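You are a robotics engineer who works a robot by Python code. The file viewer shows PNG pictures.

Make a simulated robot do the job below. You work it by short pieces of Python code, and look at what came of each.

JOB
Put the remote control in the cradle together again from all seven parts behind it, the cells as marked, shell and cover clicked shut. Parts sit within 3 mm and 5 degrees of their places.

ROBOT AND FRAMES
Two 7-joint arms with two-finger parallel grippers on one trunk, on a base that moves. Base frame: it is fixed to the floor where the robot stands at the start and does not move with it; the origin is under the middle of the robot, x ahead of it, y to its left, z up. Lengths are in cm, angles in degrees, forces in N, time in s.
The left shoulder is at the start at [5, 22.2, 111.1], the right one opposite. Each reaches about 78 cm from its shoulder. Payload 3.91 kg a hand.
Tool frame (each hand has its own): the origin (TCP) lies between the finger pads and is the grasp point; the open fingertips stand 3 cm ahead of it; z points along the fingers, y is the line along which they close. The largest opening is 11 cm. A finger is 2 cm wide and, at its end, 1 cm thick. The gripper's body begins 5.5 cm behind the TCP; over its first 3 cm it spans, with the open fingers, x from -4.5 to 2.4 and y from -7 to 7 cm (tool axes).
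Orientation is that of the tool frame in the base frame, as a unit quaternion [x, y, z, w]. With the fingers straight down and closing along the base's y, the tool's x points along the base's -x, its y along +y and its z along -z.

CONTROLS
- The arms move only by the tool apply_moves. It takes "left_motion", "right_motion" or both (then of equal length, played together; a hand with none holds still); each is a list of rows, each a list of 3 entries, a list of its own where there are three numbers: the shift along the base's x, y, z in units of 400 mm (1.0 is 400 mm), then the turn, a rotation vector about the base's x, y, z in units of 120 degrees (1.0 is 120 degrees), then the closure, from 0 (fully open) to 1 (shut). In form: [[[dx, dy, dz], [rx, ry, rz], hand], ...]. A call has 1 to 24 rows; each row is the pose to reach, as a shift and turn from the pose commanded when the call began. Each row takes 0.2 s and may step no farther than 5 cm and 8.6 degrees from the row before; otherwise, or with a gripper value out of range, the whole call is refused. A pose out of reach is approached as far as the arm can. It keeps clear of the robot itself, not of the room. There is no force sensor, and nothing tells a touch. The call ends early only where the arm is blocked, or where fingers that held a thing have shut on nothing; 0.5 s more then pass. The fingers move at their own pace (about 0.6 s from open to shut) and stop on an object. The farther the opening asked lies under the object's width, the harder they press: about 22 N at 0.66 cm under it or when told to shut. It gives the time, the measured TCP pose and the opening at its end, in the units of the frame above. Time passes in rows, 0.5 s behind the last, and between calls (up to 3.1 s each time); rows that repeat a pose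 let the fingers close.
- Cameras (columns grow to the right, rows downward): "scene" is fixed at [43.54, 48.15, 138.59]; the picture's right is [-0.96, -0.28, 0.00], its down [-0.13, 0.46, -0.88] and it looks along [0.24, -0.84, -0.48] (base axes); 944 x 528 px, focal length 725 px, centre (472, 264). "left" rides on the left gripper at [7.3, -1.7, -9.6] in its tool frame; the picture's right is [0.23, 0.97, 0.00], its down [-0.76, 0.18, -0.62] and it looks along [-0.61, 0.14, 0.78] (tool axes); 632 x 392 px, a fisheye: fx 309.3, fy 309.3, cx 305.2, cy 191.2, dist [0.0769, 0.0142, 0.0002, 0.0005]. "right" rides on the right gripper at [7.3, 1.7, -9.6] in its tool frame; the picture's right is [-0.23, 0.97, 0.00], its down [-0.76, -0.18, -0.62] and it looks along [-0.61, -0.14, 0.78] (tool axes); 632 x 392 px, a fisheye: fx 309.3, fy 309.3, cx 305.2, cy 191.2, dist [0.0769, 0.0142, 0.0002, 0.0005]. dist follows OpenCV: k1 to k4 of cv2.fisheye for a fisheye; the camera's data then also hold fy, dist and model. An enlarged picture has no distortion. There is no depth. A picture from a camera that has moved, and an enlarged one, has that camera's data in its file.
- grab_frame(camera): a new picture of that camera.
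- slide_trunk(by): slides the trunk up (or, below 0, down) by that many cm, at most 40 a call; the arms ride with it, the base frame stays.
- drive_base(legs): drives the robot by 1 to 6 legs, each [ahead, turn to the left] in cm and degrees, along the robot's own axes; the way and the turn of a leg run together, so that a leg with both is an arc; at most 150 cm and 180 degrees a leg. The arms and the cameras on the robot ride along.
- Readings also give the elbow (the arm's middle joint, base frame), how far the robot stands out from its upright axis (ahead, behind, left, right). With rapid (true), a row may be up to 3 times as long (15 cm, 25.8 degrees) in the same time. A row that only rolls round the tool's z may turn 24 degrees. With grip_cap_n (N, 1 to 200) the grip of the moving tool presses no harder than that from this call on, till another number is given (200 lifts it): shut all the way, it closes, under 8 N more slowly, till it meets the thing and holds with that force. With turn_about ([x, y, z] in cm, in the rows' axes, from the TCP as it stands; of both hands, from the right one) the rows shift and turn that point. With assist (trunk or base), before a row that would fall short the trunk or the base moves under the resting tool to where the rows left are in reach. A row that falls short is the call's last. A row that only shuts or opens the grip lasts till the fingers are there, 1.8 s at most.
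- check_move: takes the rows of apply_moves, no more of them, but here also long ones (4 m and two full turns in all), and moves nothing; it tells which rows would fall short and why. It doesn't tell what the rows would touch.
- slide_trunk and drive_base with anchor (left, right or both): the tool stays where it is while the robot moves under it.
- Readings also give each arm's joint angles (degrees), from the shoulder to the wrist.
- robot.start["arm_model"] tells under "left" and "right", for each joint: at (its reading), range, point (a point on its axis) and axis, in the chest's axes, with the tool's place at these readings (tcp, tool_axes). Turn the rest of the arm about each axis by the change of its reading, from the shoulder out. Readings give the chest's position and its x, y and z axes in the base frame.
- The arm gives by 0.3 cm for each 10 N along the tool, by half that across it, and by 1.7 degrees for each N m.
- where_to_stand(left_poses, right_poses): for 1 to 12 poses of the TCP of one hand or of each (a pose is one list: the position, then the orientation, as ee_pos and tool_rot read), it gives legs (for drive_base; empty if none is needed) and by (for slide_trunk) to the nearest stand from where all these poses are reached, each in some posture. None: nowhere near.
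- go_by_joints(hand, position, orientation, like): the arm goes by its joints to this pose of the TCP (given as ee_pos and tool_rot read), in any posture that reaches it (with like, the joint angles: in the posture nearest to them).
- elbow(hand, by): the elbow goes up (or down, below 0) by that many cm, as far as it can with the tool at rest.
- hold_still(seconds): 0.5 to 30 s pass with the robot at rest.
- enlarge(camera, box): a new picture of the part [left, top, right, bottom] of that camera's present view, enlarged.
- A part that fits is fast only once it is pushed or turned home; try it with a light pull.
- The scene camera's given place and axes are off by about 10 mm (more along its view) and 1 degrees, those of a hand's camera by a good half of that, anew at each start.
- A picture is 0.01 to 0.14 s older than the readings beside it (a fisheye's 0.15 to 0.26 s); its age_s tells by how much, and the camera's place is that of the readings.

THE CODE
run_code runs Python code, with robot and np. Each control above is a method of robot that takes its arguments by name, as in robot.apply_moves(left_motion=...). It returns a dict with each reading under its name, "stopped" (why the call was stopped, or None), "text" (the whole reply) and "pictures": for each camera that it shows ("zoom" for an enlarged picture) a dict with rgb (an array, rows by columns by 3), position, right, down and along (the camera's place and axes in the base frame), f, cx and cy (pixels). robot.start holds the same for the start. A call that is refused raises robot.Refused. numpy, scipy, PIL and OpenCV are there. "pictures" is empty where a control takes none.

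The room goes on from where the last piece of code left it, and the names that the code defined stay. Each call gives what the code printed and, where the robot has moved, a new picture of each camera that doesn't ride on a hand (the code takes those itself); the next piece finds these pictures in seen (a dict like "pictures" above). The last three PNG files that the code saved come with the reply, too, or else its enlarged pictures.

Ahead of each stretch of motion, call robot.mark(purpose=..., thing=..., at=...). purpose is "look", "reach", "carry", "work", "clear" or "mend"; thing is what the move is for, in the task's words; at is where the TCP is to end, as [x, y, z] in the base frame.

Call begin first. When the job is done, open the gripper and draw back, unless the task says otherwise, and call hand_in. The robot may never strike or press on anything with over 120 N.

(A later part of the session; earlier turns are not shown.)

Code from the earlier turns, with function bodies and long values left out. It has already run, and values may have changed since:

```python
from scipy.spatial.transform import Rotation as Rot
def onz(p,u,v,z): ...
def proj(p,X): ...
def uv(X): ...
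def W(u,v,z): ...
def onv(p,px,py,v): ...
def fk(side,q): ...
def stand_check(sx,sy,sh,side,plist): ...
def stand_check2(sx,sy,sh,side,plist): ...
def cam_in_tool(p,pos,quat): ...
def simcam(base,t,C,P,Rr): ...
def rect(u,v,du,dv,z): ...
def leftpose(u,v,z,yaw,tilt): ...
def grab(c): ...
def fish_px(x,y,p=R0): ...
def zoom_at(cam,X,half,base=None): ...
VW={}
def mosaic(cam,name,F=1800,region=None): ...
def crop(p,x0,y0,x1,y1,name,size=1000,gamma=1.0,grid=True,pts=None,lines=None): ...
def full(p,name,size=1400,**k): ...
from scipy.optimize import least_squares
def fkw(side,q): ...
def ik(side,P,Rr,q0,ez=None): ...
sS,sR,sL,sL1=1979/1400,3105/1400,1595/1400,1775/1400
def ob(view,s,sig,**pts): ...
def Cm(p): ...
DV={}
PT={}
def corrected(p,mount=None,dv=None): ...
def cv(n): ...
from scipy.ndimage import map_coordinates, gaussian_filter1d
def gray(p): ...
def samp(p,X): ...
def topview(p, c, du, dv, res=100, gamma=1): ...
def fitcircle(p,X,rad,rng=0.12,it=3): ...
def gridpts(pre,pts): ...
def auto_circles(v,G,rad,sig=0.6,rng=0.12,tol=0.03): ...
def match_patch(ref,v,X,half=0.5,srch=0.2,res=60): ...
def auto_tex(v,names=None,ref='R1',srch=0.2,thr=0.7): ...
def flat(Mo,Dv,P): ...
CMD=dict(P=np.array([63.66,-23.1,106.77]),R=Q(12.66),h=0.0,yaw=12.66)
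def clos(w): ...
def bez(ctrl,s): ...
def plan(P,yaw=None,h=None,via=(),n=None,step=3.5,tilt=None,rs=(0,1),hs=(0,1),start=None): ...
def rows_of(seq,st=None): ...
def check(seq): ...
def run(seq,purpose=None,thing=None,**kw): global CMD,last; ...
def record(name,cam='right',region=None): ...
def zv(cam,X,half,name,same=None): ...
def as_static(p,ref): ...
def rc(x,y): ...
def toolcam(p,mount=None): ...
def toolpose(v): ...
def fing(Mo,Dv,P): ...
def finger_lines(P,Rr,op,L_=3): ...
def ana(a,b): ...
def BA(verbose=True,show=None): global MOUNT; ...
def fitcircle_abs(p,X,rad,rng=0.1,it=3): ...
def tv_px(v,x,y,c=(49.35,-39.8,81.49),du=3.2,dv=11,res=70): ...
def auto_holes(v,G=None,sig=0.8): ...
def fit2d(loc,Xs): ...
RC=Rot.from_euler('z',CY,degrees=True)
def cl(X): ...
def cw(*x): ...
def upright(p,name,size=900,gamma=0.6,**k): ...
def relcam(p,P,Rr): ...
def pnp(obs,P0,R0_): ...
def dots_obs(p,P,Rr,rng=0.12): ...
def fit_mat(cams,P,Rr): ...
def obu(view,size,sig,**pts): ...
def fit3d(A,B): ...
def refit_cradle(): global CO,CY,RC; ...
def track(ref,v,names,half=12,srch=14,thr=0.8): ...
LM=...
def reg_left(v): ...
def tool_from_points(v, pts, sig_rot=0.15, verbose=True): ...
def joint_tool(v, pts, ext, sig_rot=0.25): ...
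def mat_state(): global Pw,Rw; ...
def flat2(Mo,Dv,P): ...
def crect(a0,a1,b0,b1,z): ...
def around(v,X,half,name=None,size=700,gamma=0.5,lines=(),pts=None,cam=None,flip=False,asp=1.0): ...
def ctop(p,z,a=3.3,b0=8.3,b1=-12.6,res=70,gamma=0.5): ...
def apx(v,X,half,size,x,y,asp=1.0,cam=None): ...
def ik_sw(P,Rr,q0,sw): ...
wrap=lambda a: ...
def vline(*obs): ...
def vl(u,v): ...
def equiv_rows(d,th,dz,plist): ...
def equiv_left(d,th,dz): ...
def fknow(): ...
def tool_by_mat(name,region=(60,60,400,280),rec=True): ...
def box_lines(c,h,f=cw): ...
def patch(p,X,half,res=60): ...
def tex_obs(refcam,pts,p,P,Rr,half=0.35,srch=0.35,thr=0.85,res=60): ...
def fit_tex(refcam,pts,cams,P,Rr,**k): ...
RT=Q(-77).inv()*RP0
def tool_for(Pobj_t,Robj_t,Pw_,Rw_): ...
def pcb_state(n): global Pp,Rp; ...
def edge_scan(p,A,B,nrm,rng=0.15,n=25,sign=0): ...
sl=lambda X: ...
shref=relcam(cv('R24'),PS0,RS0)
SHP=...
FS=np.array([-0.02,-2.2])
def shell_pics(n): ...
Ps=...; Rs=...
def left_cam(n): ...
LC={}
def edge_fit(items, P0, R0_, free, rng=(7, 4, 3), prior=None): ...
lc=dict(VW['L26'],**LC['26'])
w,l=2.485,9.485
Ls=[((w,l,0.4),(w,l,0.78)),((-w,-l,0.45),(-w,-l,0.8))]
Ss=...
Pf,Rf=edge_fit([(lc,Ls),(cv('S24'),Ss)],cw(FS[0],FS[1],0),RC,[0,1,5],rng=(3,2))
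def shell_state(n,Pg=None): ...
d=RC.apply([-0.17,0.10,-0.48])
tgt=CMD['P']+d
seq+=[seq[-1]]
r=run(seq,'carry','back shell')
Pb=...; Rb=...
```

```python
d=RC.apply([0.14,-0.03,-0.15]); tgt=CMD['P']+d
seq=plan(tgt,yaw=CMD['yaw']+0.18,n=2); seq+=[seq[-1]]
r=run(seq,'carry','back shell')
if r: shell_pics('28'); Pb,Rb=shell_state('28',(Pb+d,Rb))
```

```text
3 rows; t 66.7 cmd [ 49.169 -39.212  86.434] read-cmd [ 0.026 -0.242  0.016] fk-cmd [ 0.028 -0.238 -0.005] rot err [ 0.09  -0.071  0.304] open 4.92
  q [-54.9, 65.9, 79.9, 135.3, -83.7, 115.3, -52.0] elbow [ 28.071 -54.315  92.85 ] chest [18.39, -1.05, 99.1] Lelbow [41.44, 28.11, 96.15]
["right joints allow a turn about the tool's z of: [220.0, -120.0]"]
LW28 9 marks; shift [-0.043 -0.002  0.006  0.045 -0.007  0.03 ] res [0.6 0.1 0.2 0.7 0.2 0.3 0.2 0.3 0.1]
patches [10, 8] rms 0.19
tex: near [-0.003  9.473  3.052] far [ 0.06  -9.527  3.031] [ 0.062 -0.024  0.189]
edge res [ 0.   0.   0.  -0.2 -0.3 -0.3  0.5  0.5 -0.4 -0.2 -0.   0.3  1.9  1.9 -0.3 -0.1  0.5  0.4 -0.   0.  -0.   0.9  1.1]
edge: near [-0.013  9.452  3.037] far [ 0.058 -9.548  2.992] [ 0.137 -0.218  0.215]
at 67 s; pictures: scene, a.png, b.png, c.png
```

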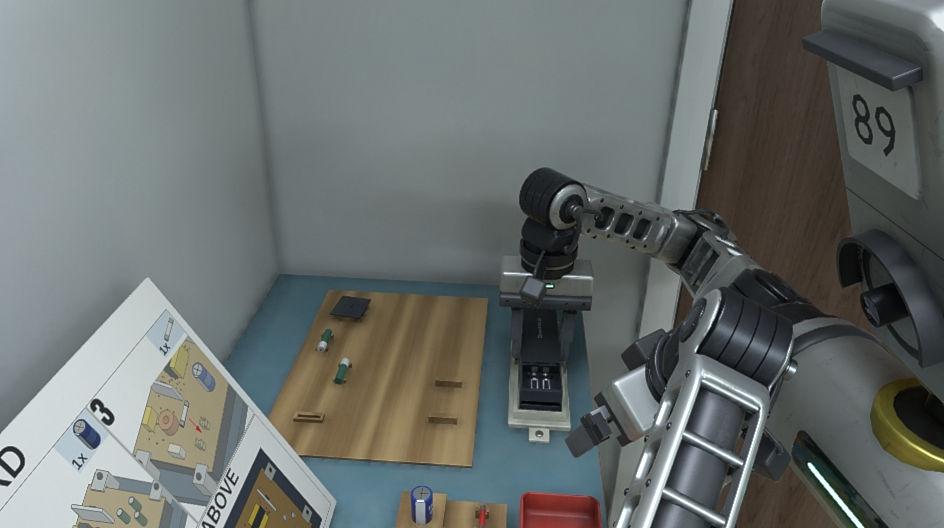

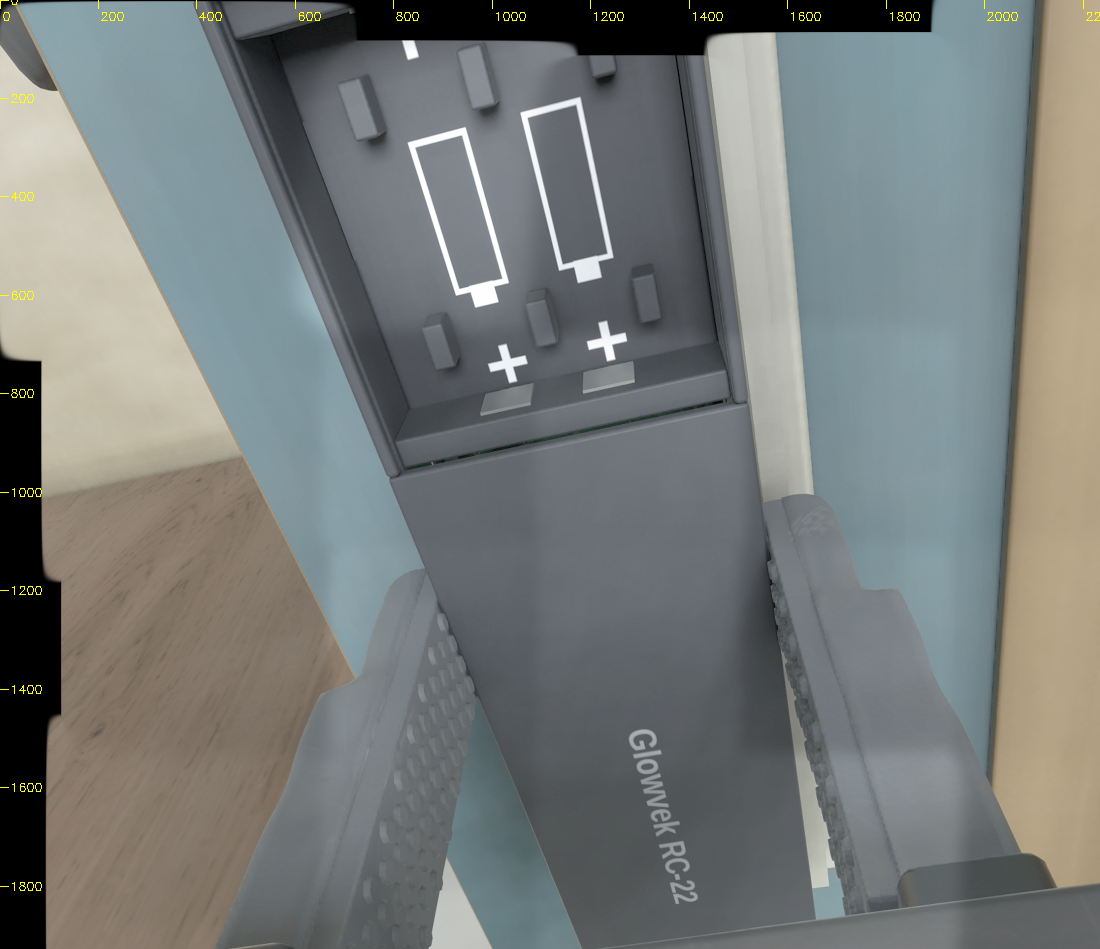

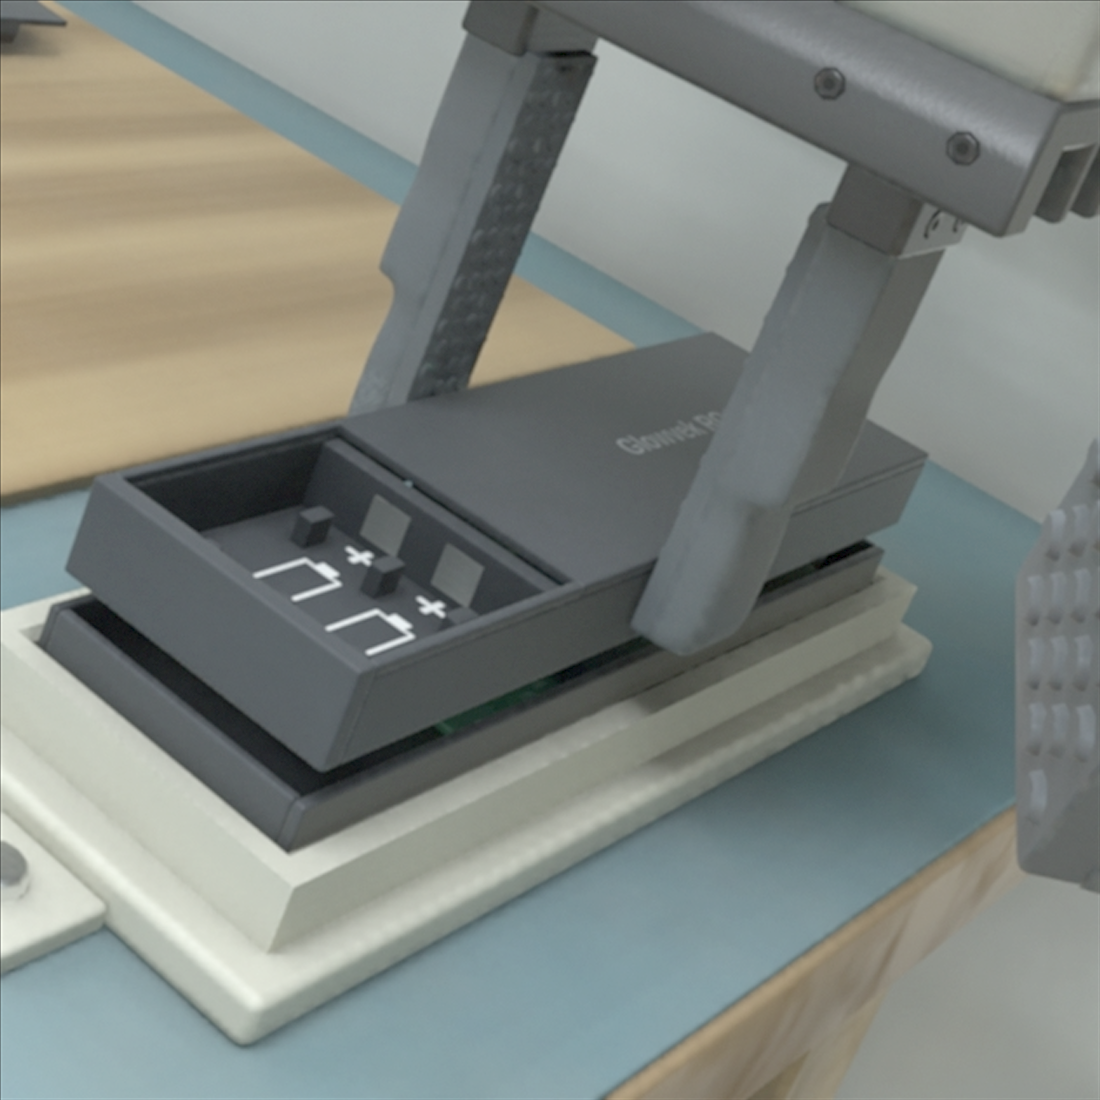

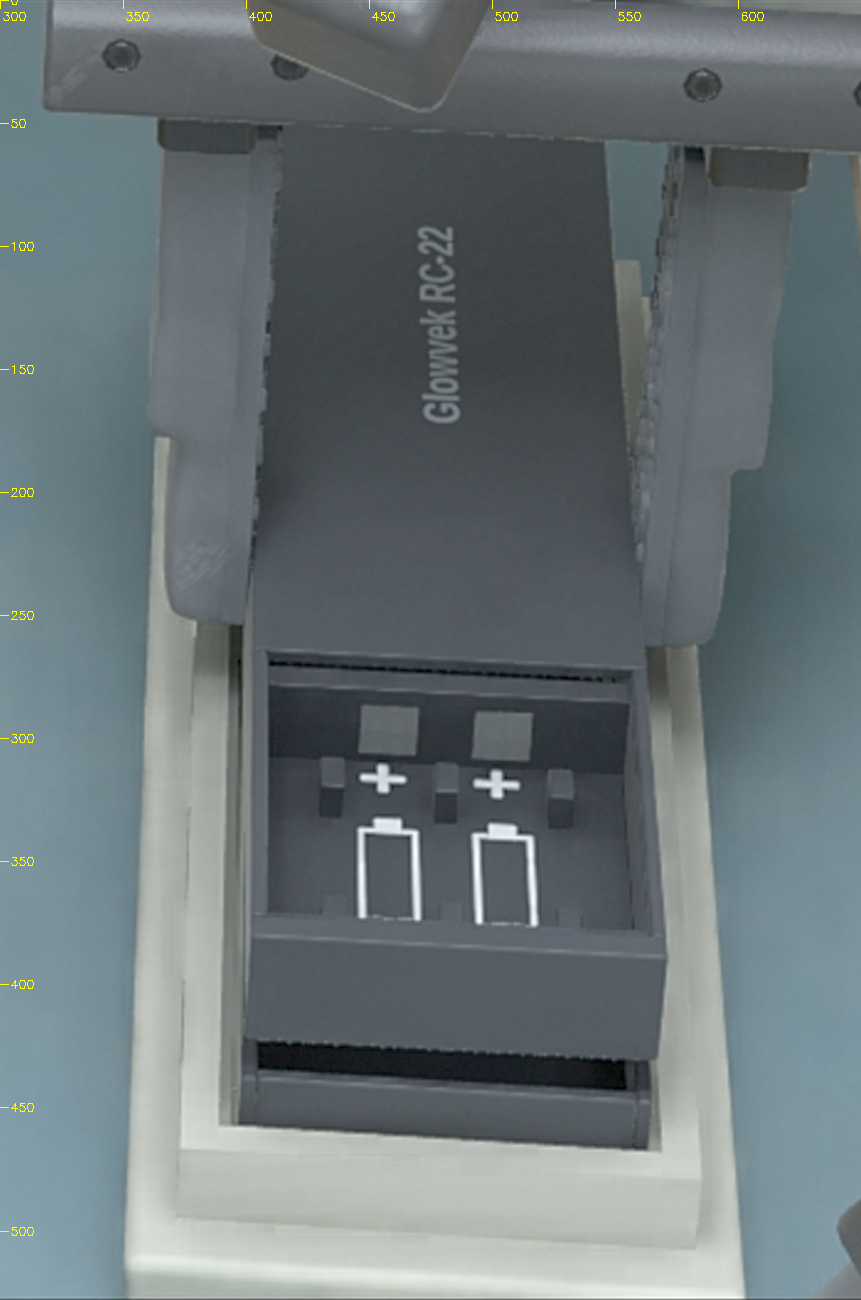

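```python
d=RC.apply([-0.01,0.02,-0.6]); tgt=CMD['P']+d
seq=plan(tgt,yaw=CMD['yaw']-0.1,n=3,rs=(0,0.3)); seq+=[seq[-1]]
r=run(seq,'carry','back shell')
if r:
    shell_pics('29'); Pb,Rb=shell_state('29',(Pb+d*0.7,Rb))
    Ps,Rs=fit_tex(shref,SHP,[toolcam(VW['R29'])],Ps,Rs,thr=0.75); print(Ps,(Rs*RT.inv()).as_rotvec(degrees=True))
```

```text
4 rows; t 67.6 cmd [ 49.159 -39.192  85.834] read-cmd [ 0.167 -0.229  0.096] fk-cmd [ 0.086 -0.189  0.123] rot err [-0.052 -0.251  0.404] open 4.92
  q [-55.2, 65.5, 79.1, 135.7, -84.7, 114.4, -52.3] elbow [ 27.671 -54.043  92.73 ] chest [18.37, -1.03, 99.11] Lelbow [41.44, 28.11, 96.15]
["right joints allow a turn about the tool's z of: [220.0, -120.0]"]
LW29 10 marks; shift [-0.023  0.006  0.008  0.03  -0.013 -0.017] res [0.3 0.4 0.3 0.7 0.3 0.4 0.9 1.  0.9 0.3]
patches [10, 8] rms 0.11
tex: near [-0.005  9.627  2.639] far [ 0.055 -9.373  2.636] [0.008 0.011 0.181]
edge res [ 0.2  0.2  0.2 -0.  -0.  -0.  -0.3 -0.  -0.1 -0.1  0.1 -0.2  0.  -0.2 -0.2  0.2  0.2  0.3 -0.1  0.1 -0.2  0.2  0.2]
edge: near [-0.006  9.565  2.598] far [ 0.079 -9.435  2.592] [0.02  0.075 0.258]
patches [11] rms 0.23
[-0.587 -0.008  1.816] [0.172 0.055 0.297]
at 68 s; pictures: scene, a.png, b.png, c.png
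```

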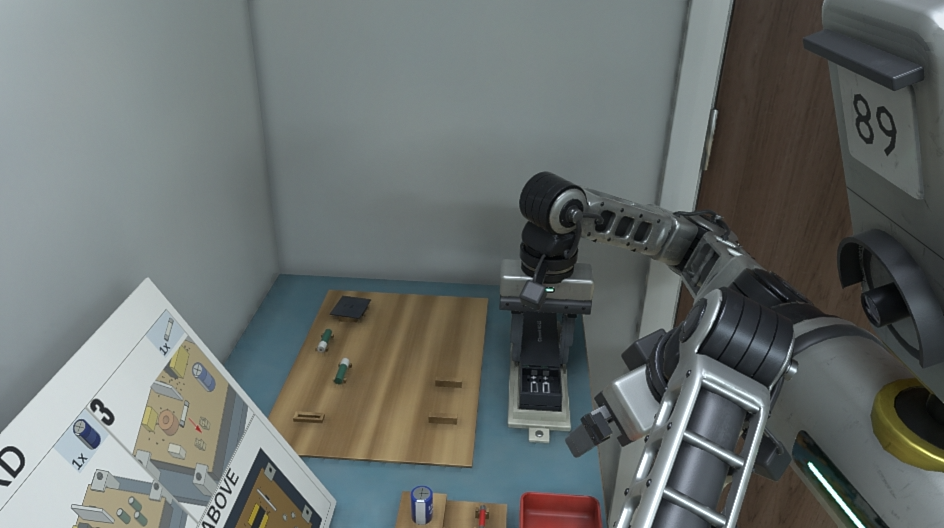

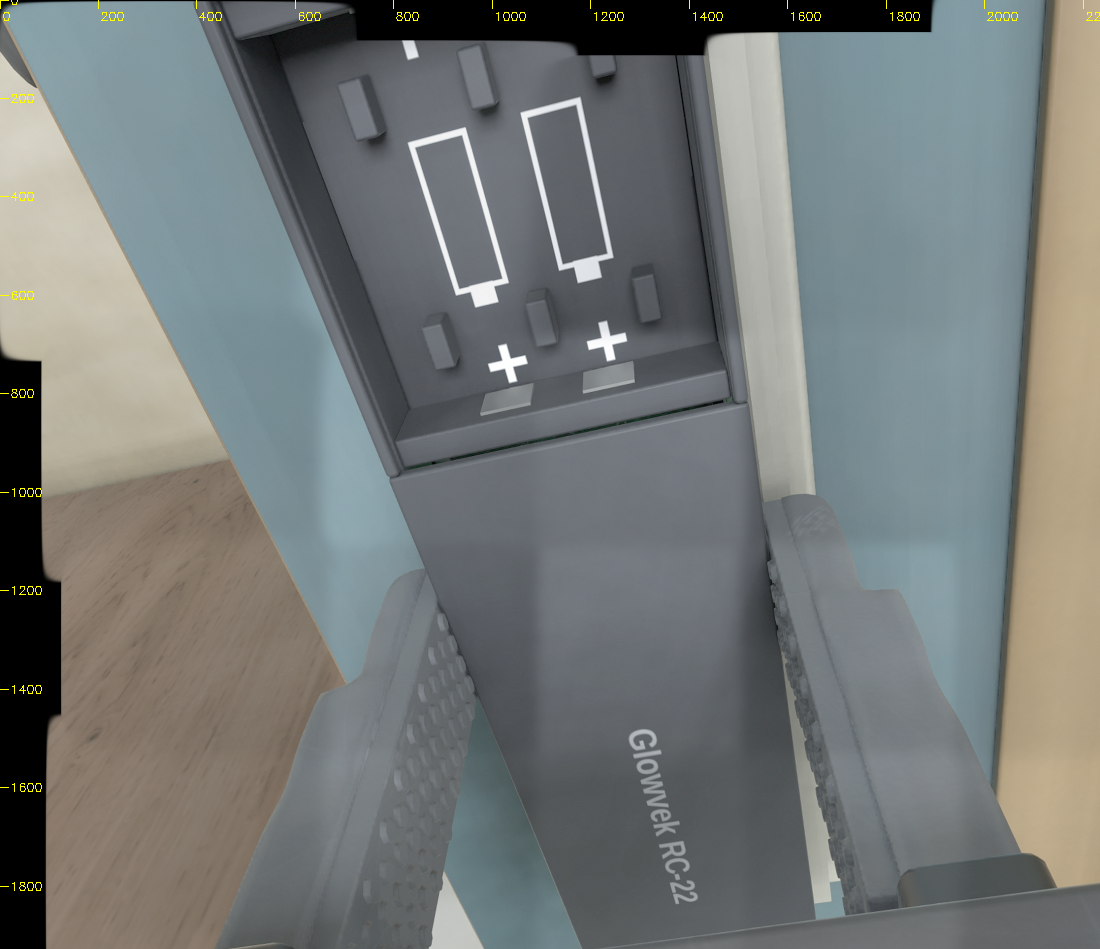

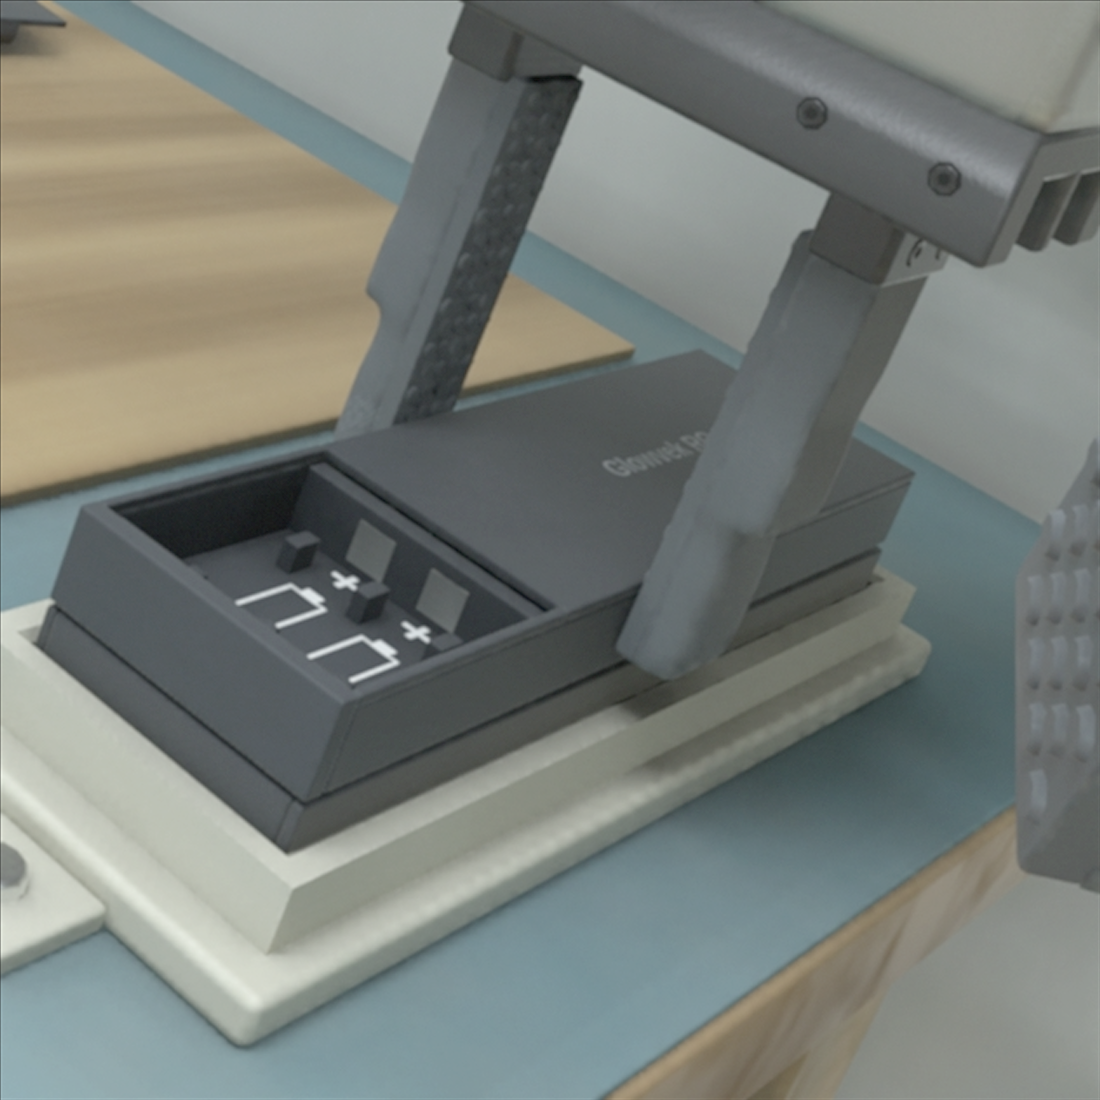

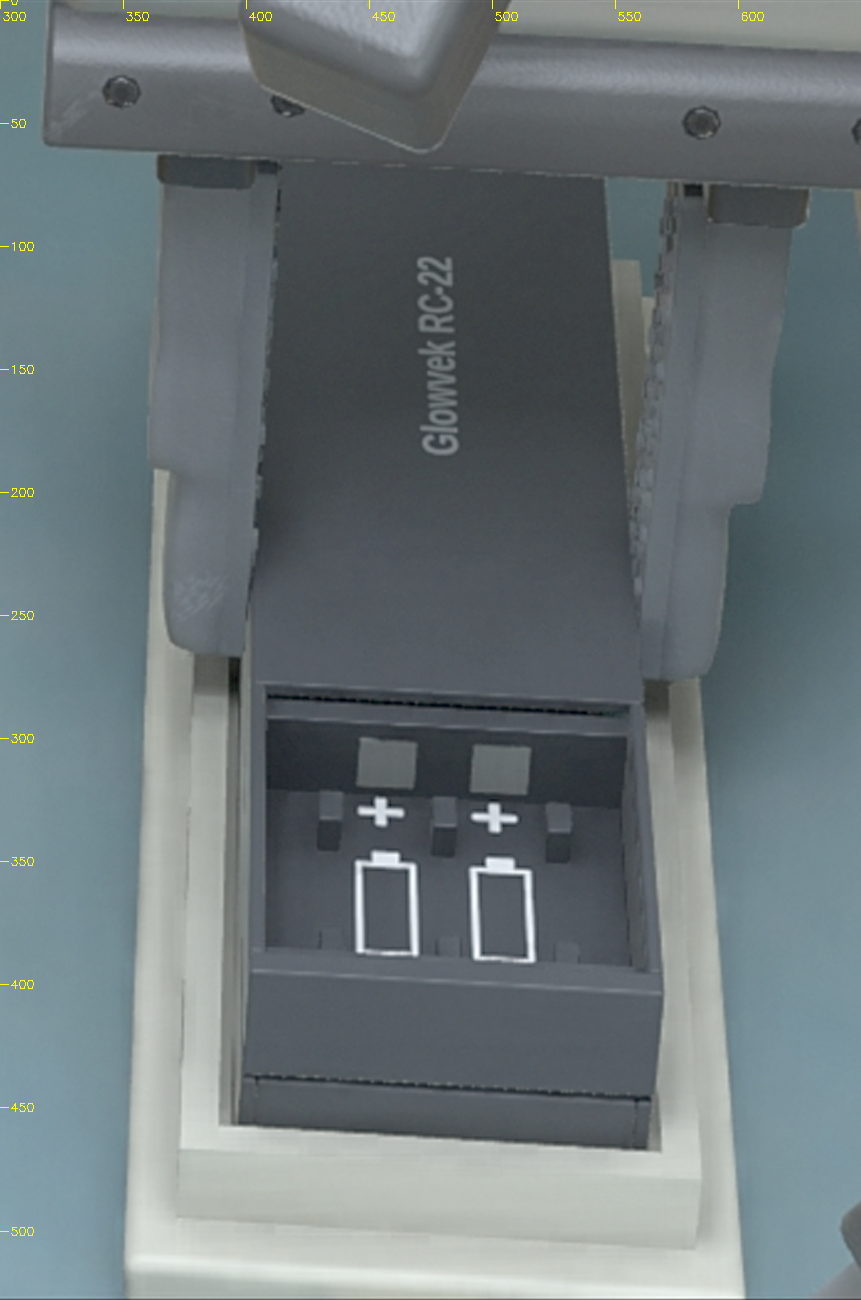

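```python
P_seat=CMD['P'].copy()
d=RC.apply([-0.01,-0.06,-0.8]); tgt=CMD['P']+d
seq=plan(tgt,yaw=CMD['yaw']-0.1,n=3,via=[tgt+[0,0,0.7]]); seq+=[seq[-1]]
r=run(seq,'work','back shell')
if r:
    shell_pics('30'); Pb,Rb=shell_state('30',(Pb-[0,0,0.1],Rb))
    Ps,Rs=fit_tex(shref,SHP,[toolcam(VW['R30'])],Ps,Rs,thr=0.75); print(Ps,(Rs*RT.inv()).as_rotvec(degrees=True))
```

```text
4 rows; t 68.5 cmd [ 49.149 -39.253  85.034] read-cmd [ 0.072 -0.085  0.826] fk-cmd [ 0.081 -0.171  0.751] rot err [ 0.056 -0.483  0.414] open 4.92
  q [-55.2, 65.2, 78.8, 135.8, -85.1, 114.2, -52.5] elbow [ 27.392 -54.237  92.7  ] chest [18.35, -1.02, 99.25] Lelbow [41.41, 28.49, 96.02]
["right joints allow a turn about the tool's z of: [220.0, -120.0]"]
LW30 10 marks; shift [-0.081  0.061  0.028 -0.005 -0.042 -0.012] res [0.2 0.2 0.1 0.3 0.4 0.2 0.4 0.7 0.9 0.3]
patches [10, 8] rms 0.12
tex: near [-0.014  9.58   2.515] far [ 0.042 -9.42   2.525] [-0.03  -0.197  0.171]
edge res [ 0.1  0.1 -1.8 -1.8  0.2 -0.  -0.   0.2  0.2 -0.2 -0.3 -0.1 -0.1 -0.2 -0.2  0.1  0.1  0.2 -0.2 -0.  -0.   0.2 -0. ]
edge: near [-0.021  9.506  2.487] far [ 0.073 -9.494  2.464] [ 0.07  -0.203  0.283]
patches [11] rms 0.23
[-0.587 -0.007  1.815] [0.174 0.065 0.296]
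at 69 s; pictures: scene, a.png, b.png, c.png
```

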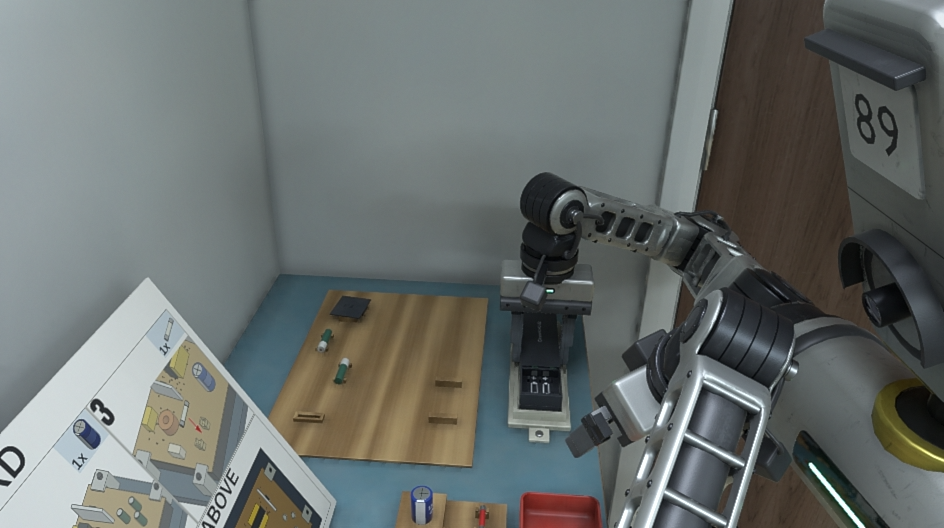

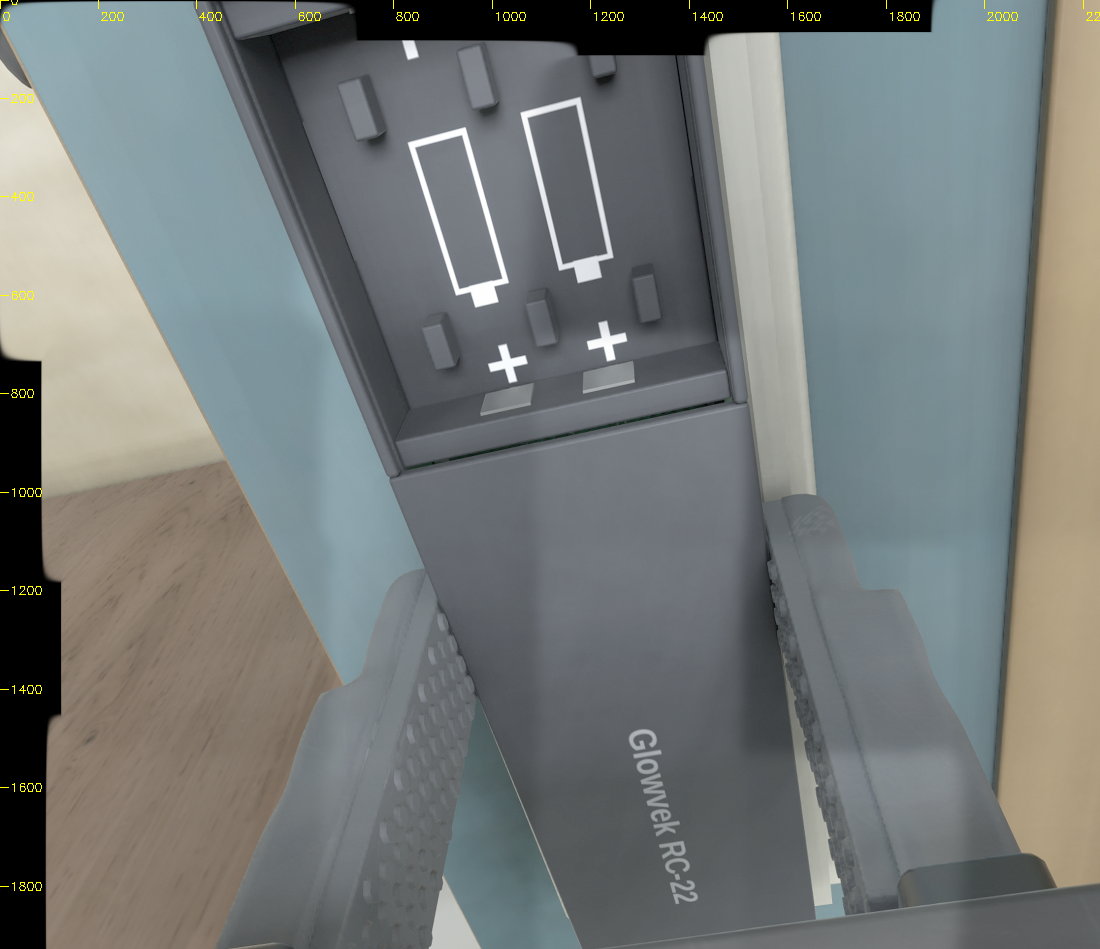

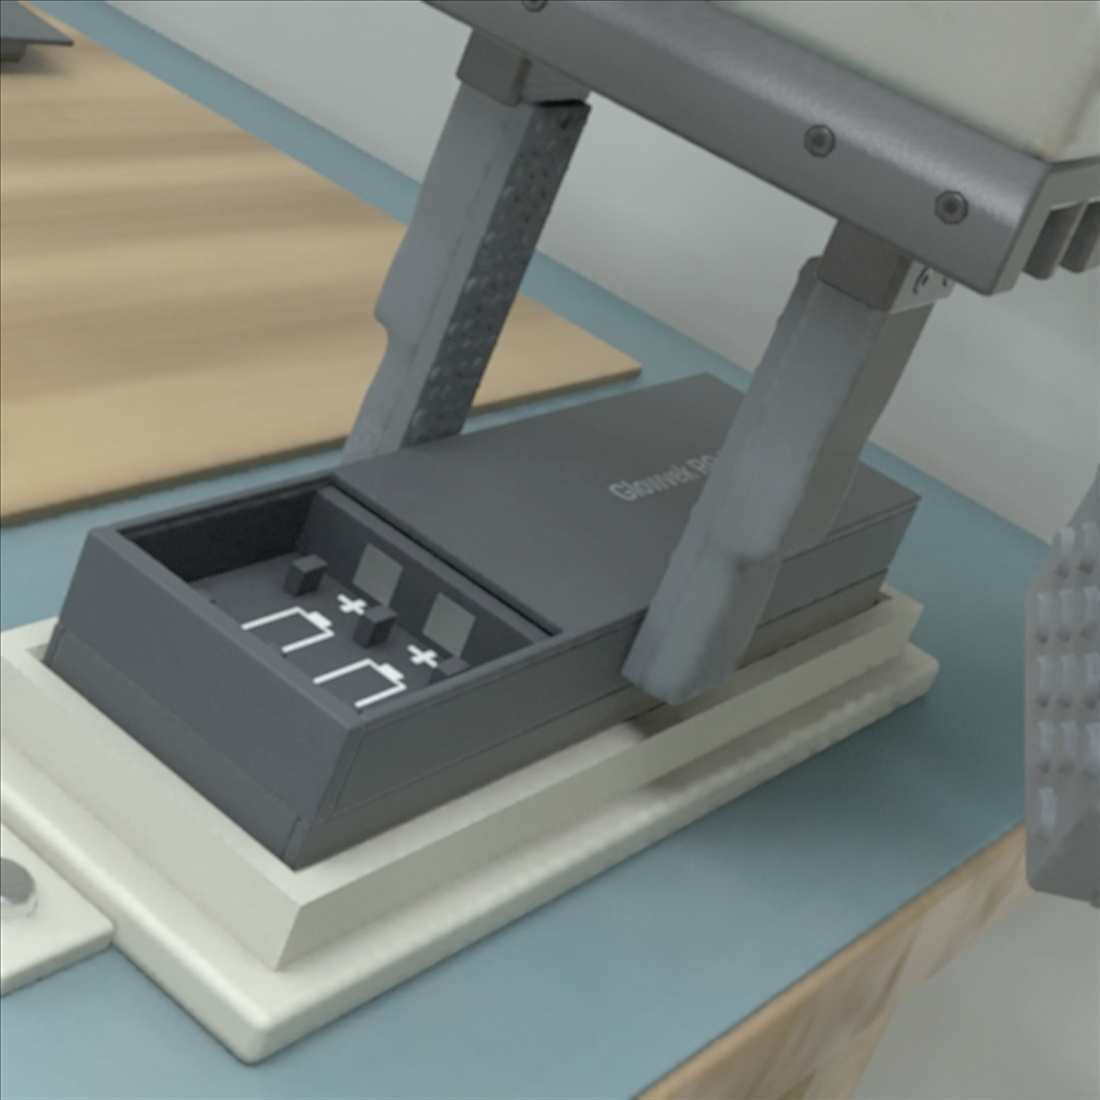

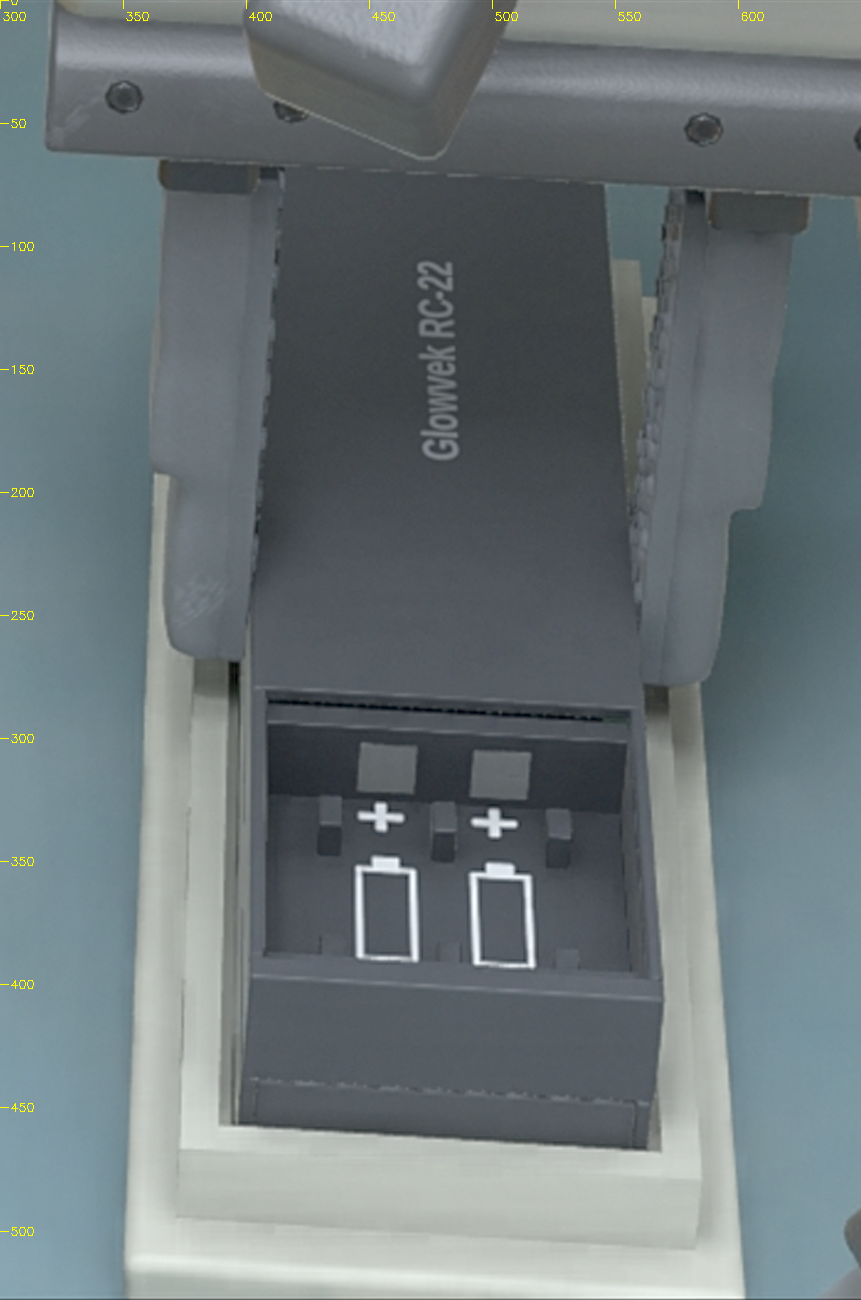

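```python
tgt=np.r_[CMD['P'][:2],P_seat[2]+0.3]+RC.apply([0.02,0.05,0])
seq=plan(tgt,n=3); seq+=[seq[-1]]
r=run(seq,'work','back shell (light pull to try the click)')
if r:
    shell_pics('31'); Pb,Rb=shell_state('31',(Pb+[0,0,0.2],Rb))
```

```text
4 rows; t 69.5 cmd [ 49.169 -39.202  86.134] read-cmd [ 0.057 -0.064 -0.174] fk-cmd [ 0.056 -0.169 -0.129] rot err [ 0.037 -0.322  0.092] open 4.92
  q [-54.9, 65.5, 79.0, 135.7, -84.6, 114.6, -51.8] elbow [ 27.652 -53.987  92.75 ] chest [18.32, -1.18, 99.14] Lelbow [41.2, 28.13, 96.07]
["right joints allow a turn about the tool's z of: [220.0, -120.0]"]
LW31 10 marks; shift [-0.007  0.006  0.007  0.031  0.007 -0.01 ] res [0.2 0.1 0.2 0.8 0.2 0.4 0.9 1.1 1.1 0.2]
patches [10, 8] rms 0.47
tex: near [0.039 9.551 2.551] far [-0.006 -9.449  2.575] [-0.071  0.358 -0.135]
edge res [-0.2 -0.  -1.8 -1.9  0.5  0.5 -1.9 -0.2 -0.1  0.2  1.1 -0.7  0.3  0.3  0.2 -0.2 -0.3 -0.2 -0.7  0.2 -0.2 -0.6 -0.8]
edge: near [0.026 9.525 2.49 ] far [ 0.041 -9.475  2.522] [-0.095  0.16   0.042]
at 70 s; pictures: scene, a.png, b.png, c.png
```

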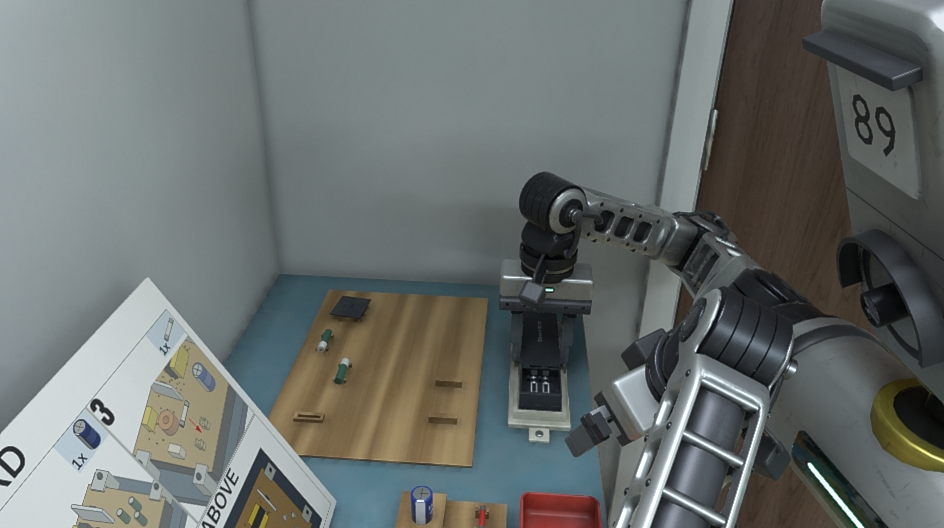

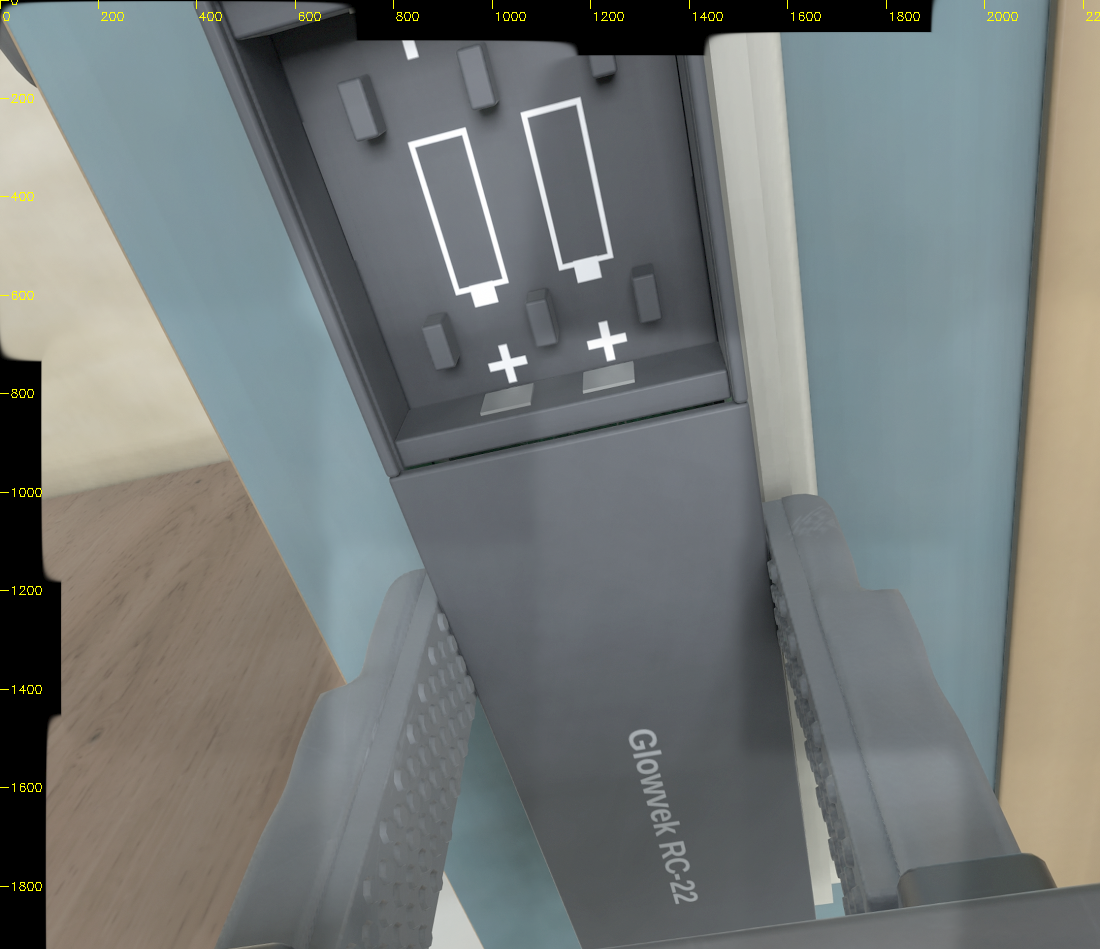

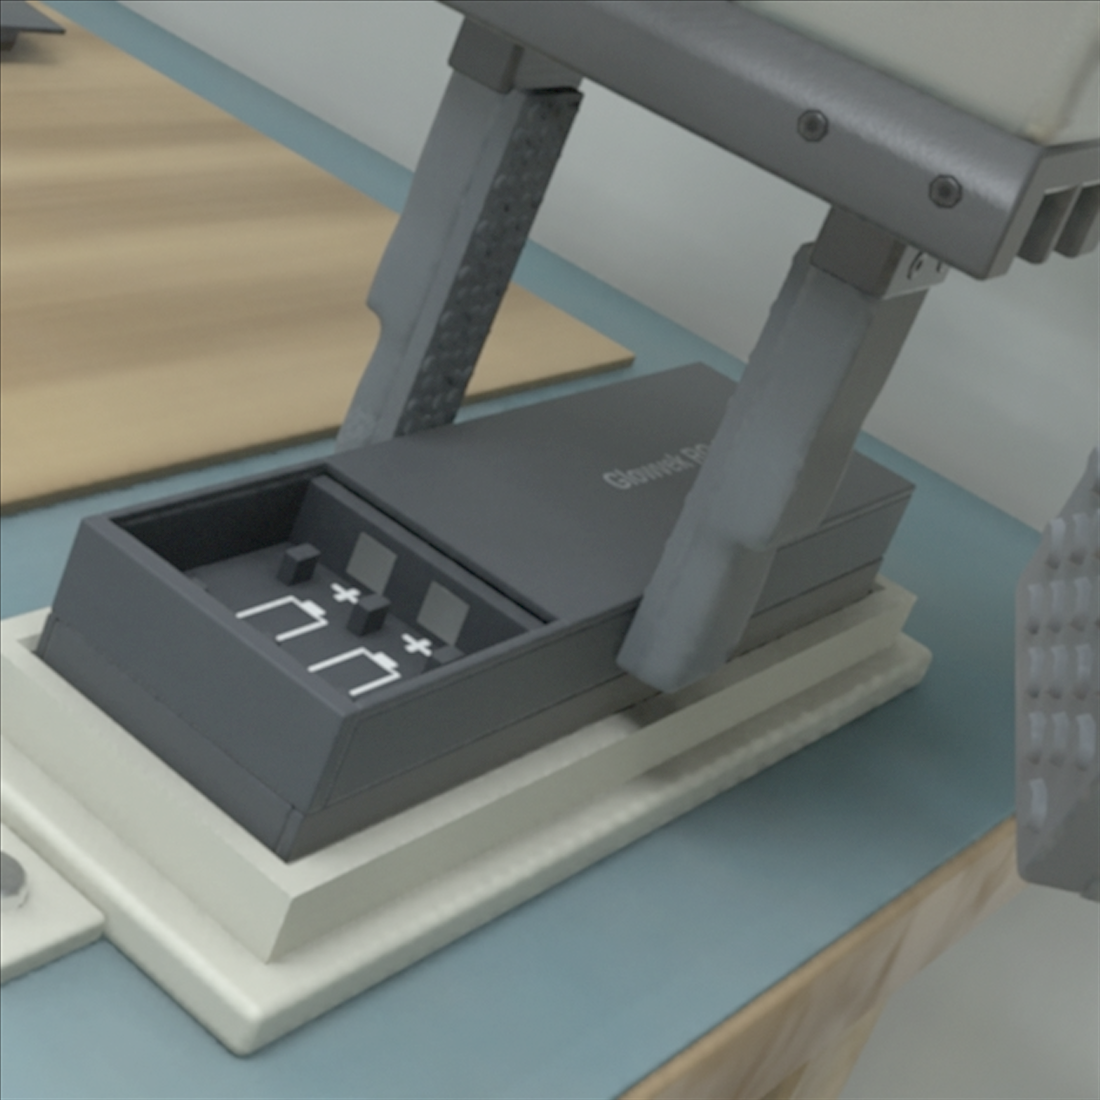

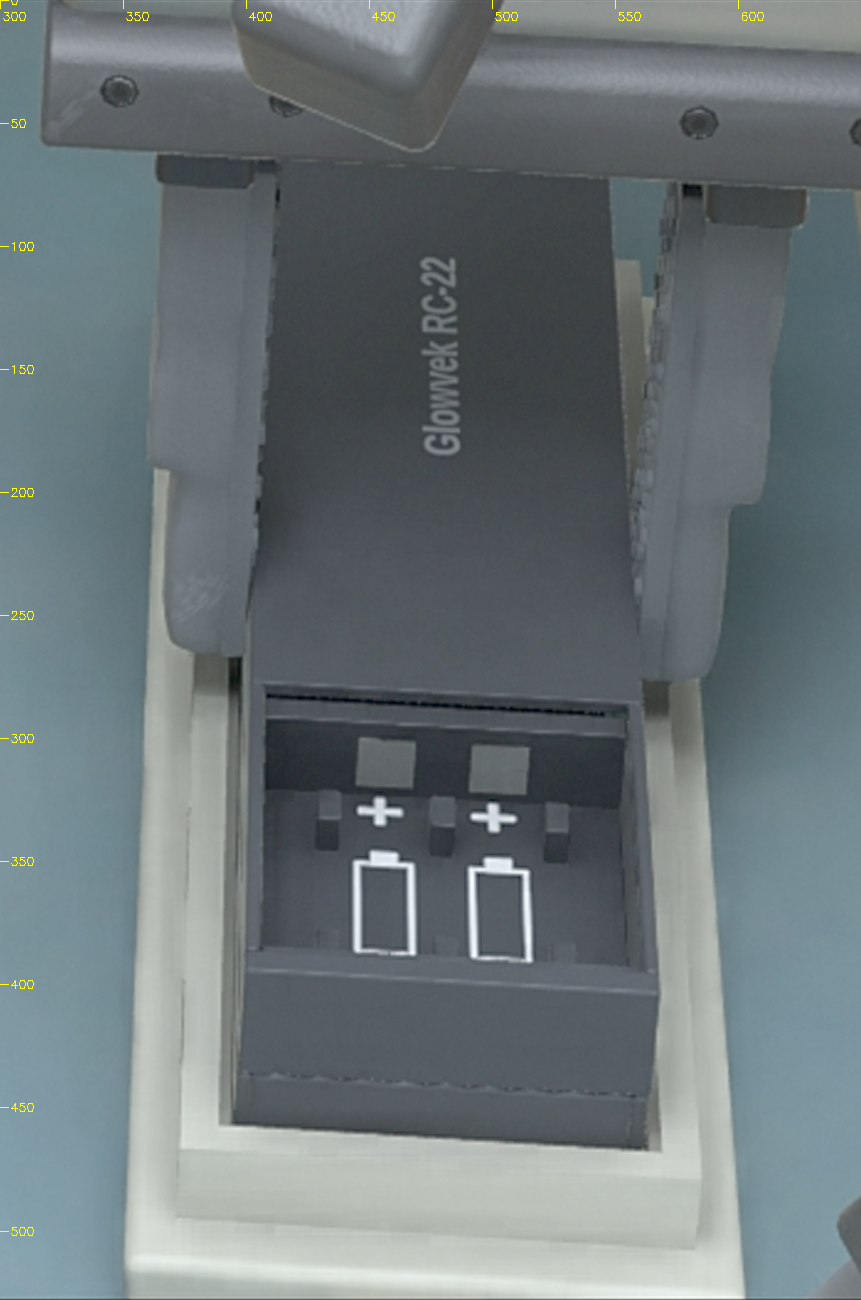

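```python
seq=plan(CMD['P']+[0,0,0.3],n=1); seq+=[seq[-1]]
r=run(seq,'work','back shell (light pull to try the click)')
if r:
    shell_pics('32'); Pb,Rb=shell_state('32',(Pb+[0,0,0.2],Rb))
```

```text
2 rows; t 70.2 cmd [ 49.169 -39.202  86.434] read-cmd [-0.056 -0.254 -0.034] fk-cmd [ 0.031 -0.186 -0.132] rot err [ 0.037 -0.322 -0.069] open 4.92
  q [-54.6, 65.8, 79.4, 135.5, -84.0, 115.2, -51.5] elbow [ 27.973 -54.017  93.16 ] chest [18.32, -1.18, 99.16] Lelbow [41.2, 28.13, 96.07]
["right joints allow a turn about the tool's z of: [220.0, -120.0]"]
LW32 9 marks; shift [-0.044 -0.017  0.012  0.037 -0.048  0.032] res [0.1 0.1 0.4 0.5 0.2 0.3 0.2 0.7 0.2]
patches [10, 7] rms 0.25
tex: near [0.057 9.599 2.946] far [-0.05  -9.4    2.942] [ 0.013  0.114 -0.322]
edge res [ 0.7  0.2 -0.1 -0.4  0.4  0.1 -0.2  0.5  0.  -0.2 -2.3 -1.4 -0.6 -0.9 -0.5  0.6 -0.   0.  -0.2 -0.2 -0.4  0.   0. ]
edge: near [0.037 9.466 2.806] far [-0.017 -9.534  2.925] [-0.359  0.165 -0.162]
at 70 s; pictures: scene, a.png, b.png, c.png
```

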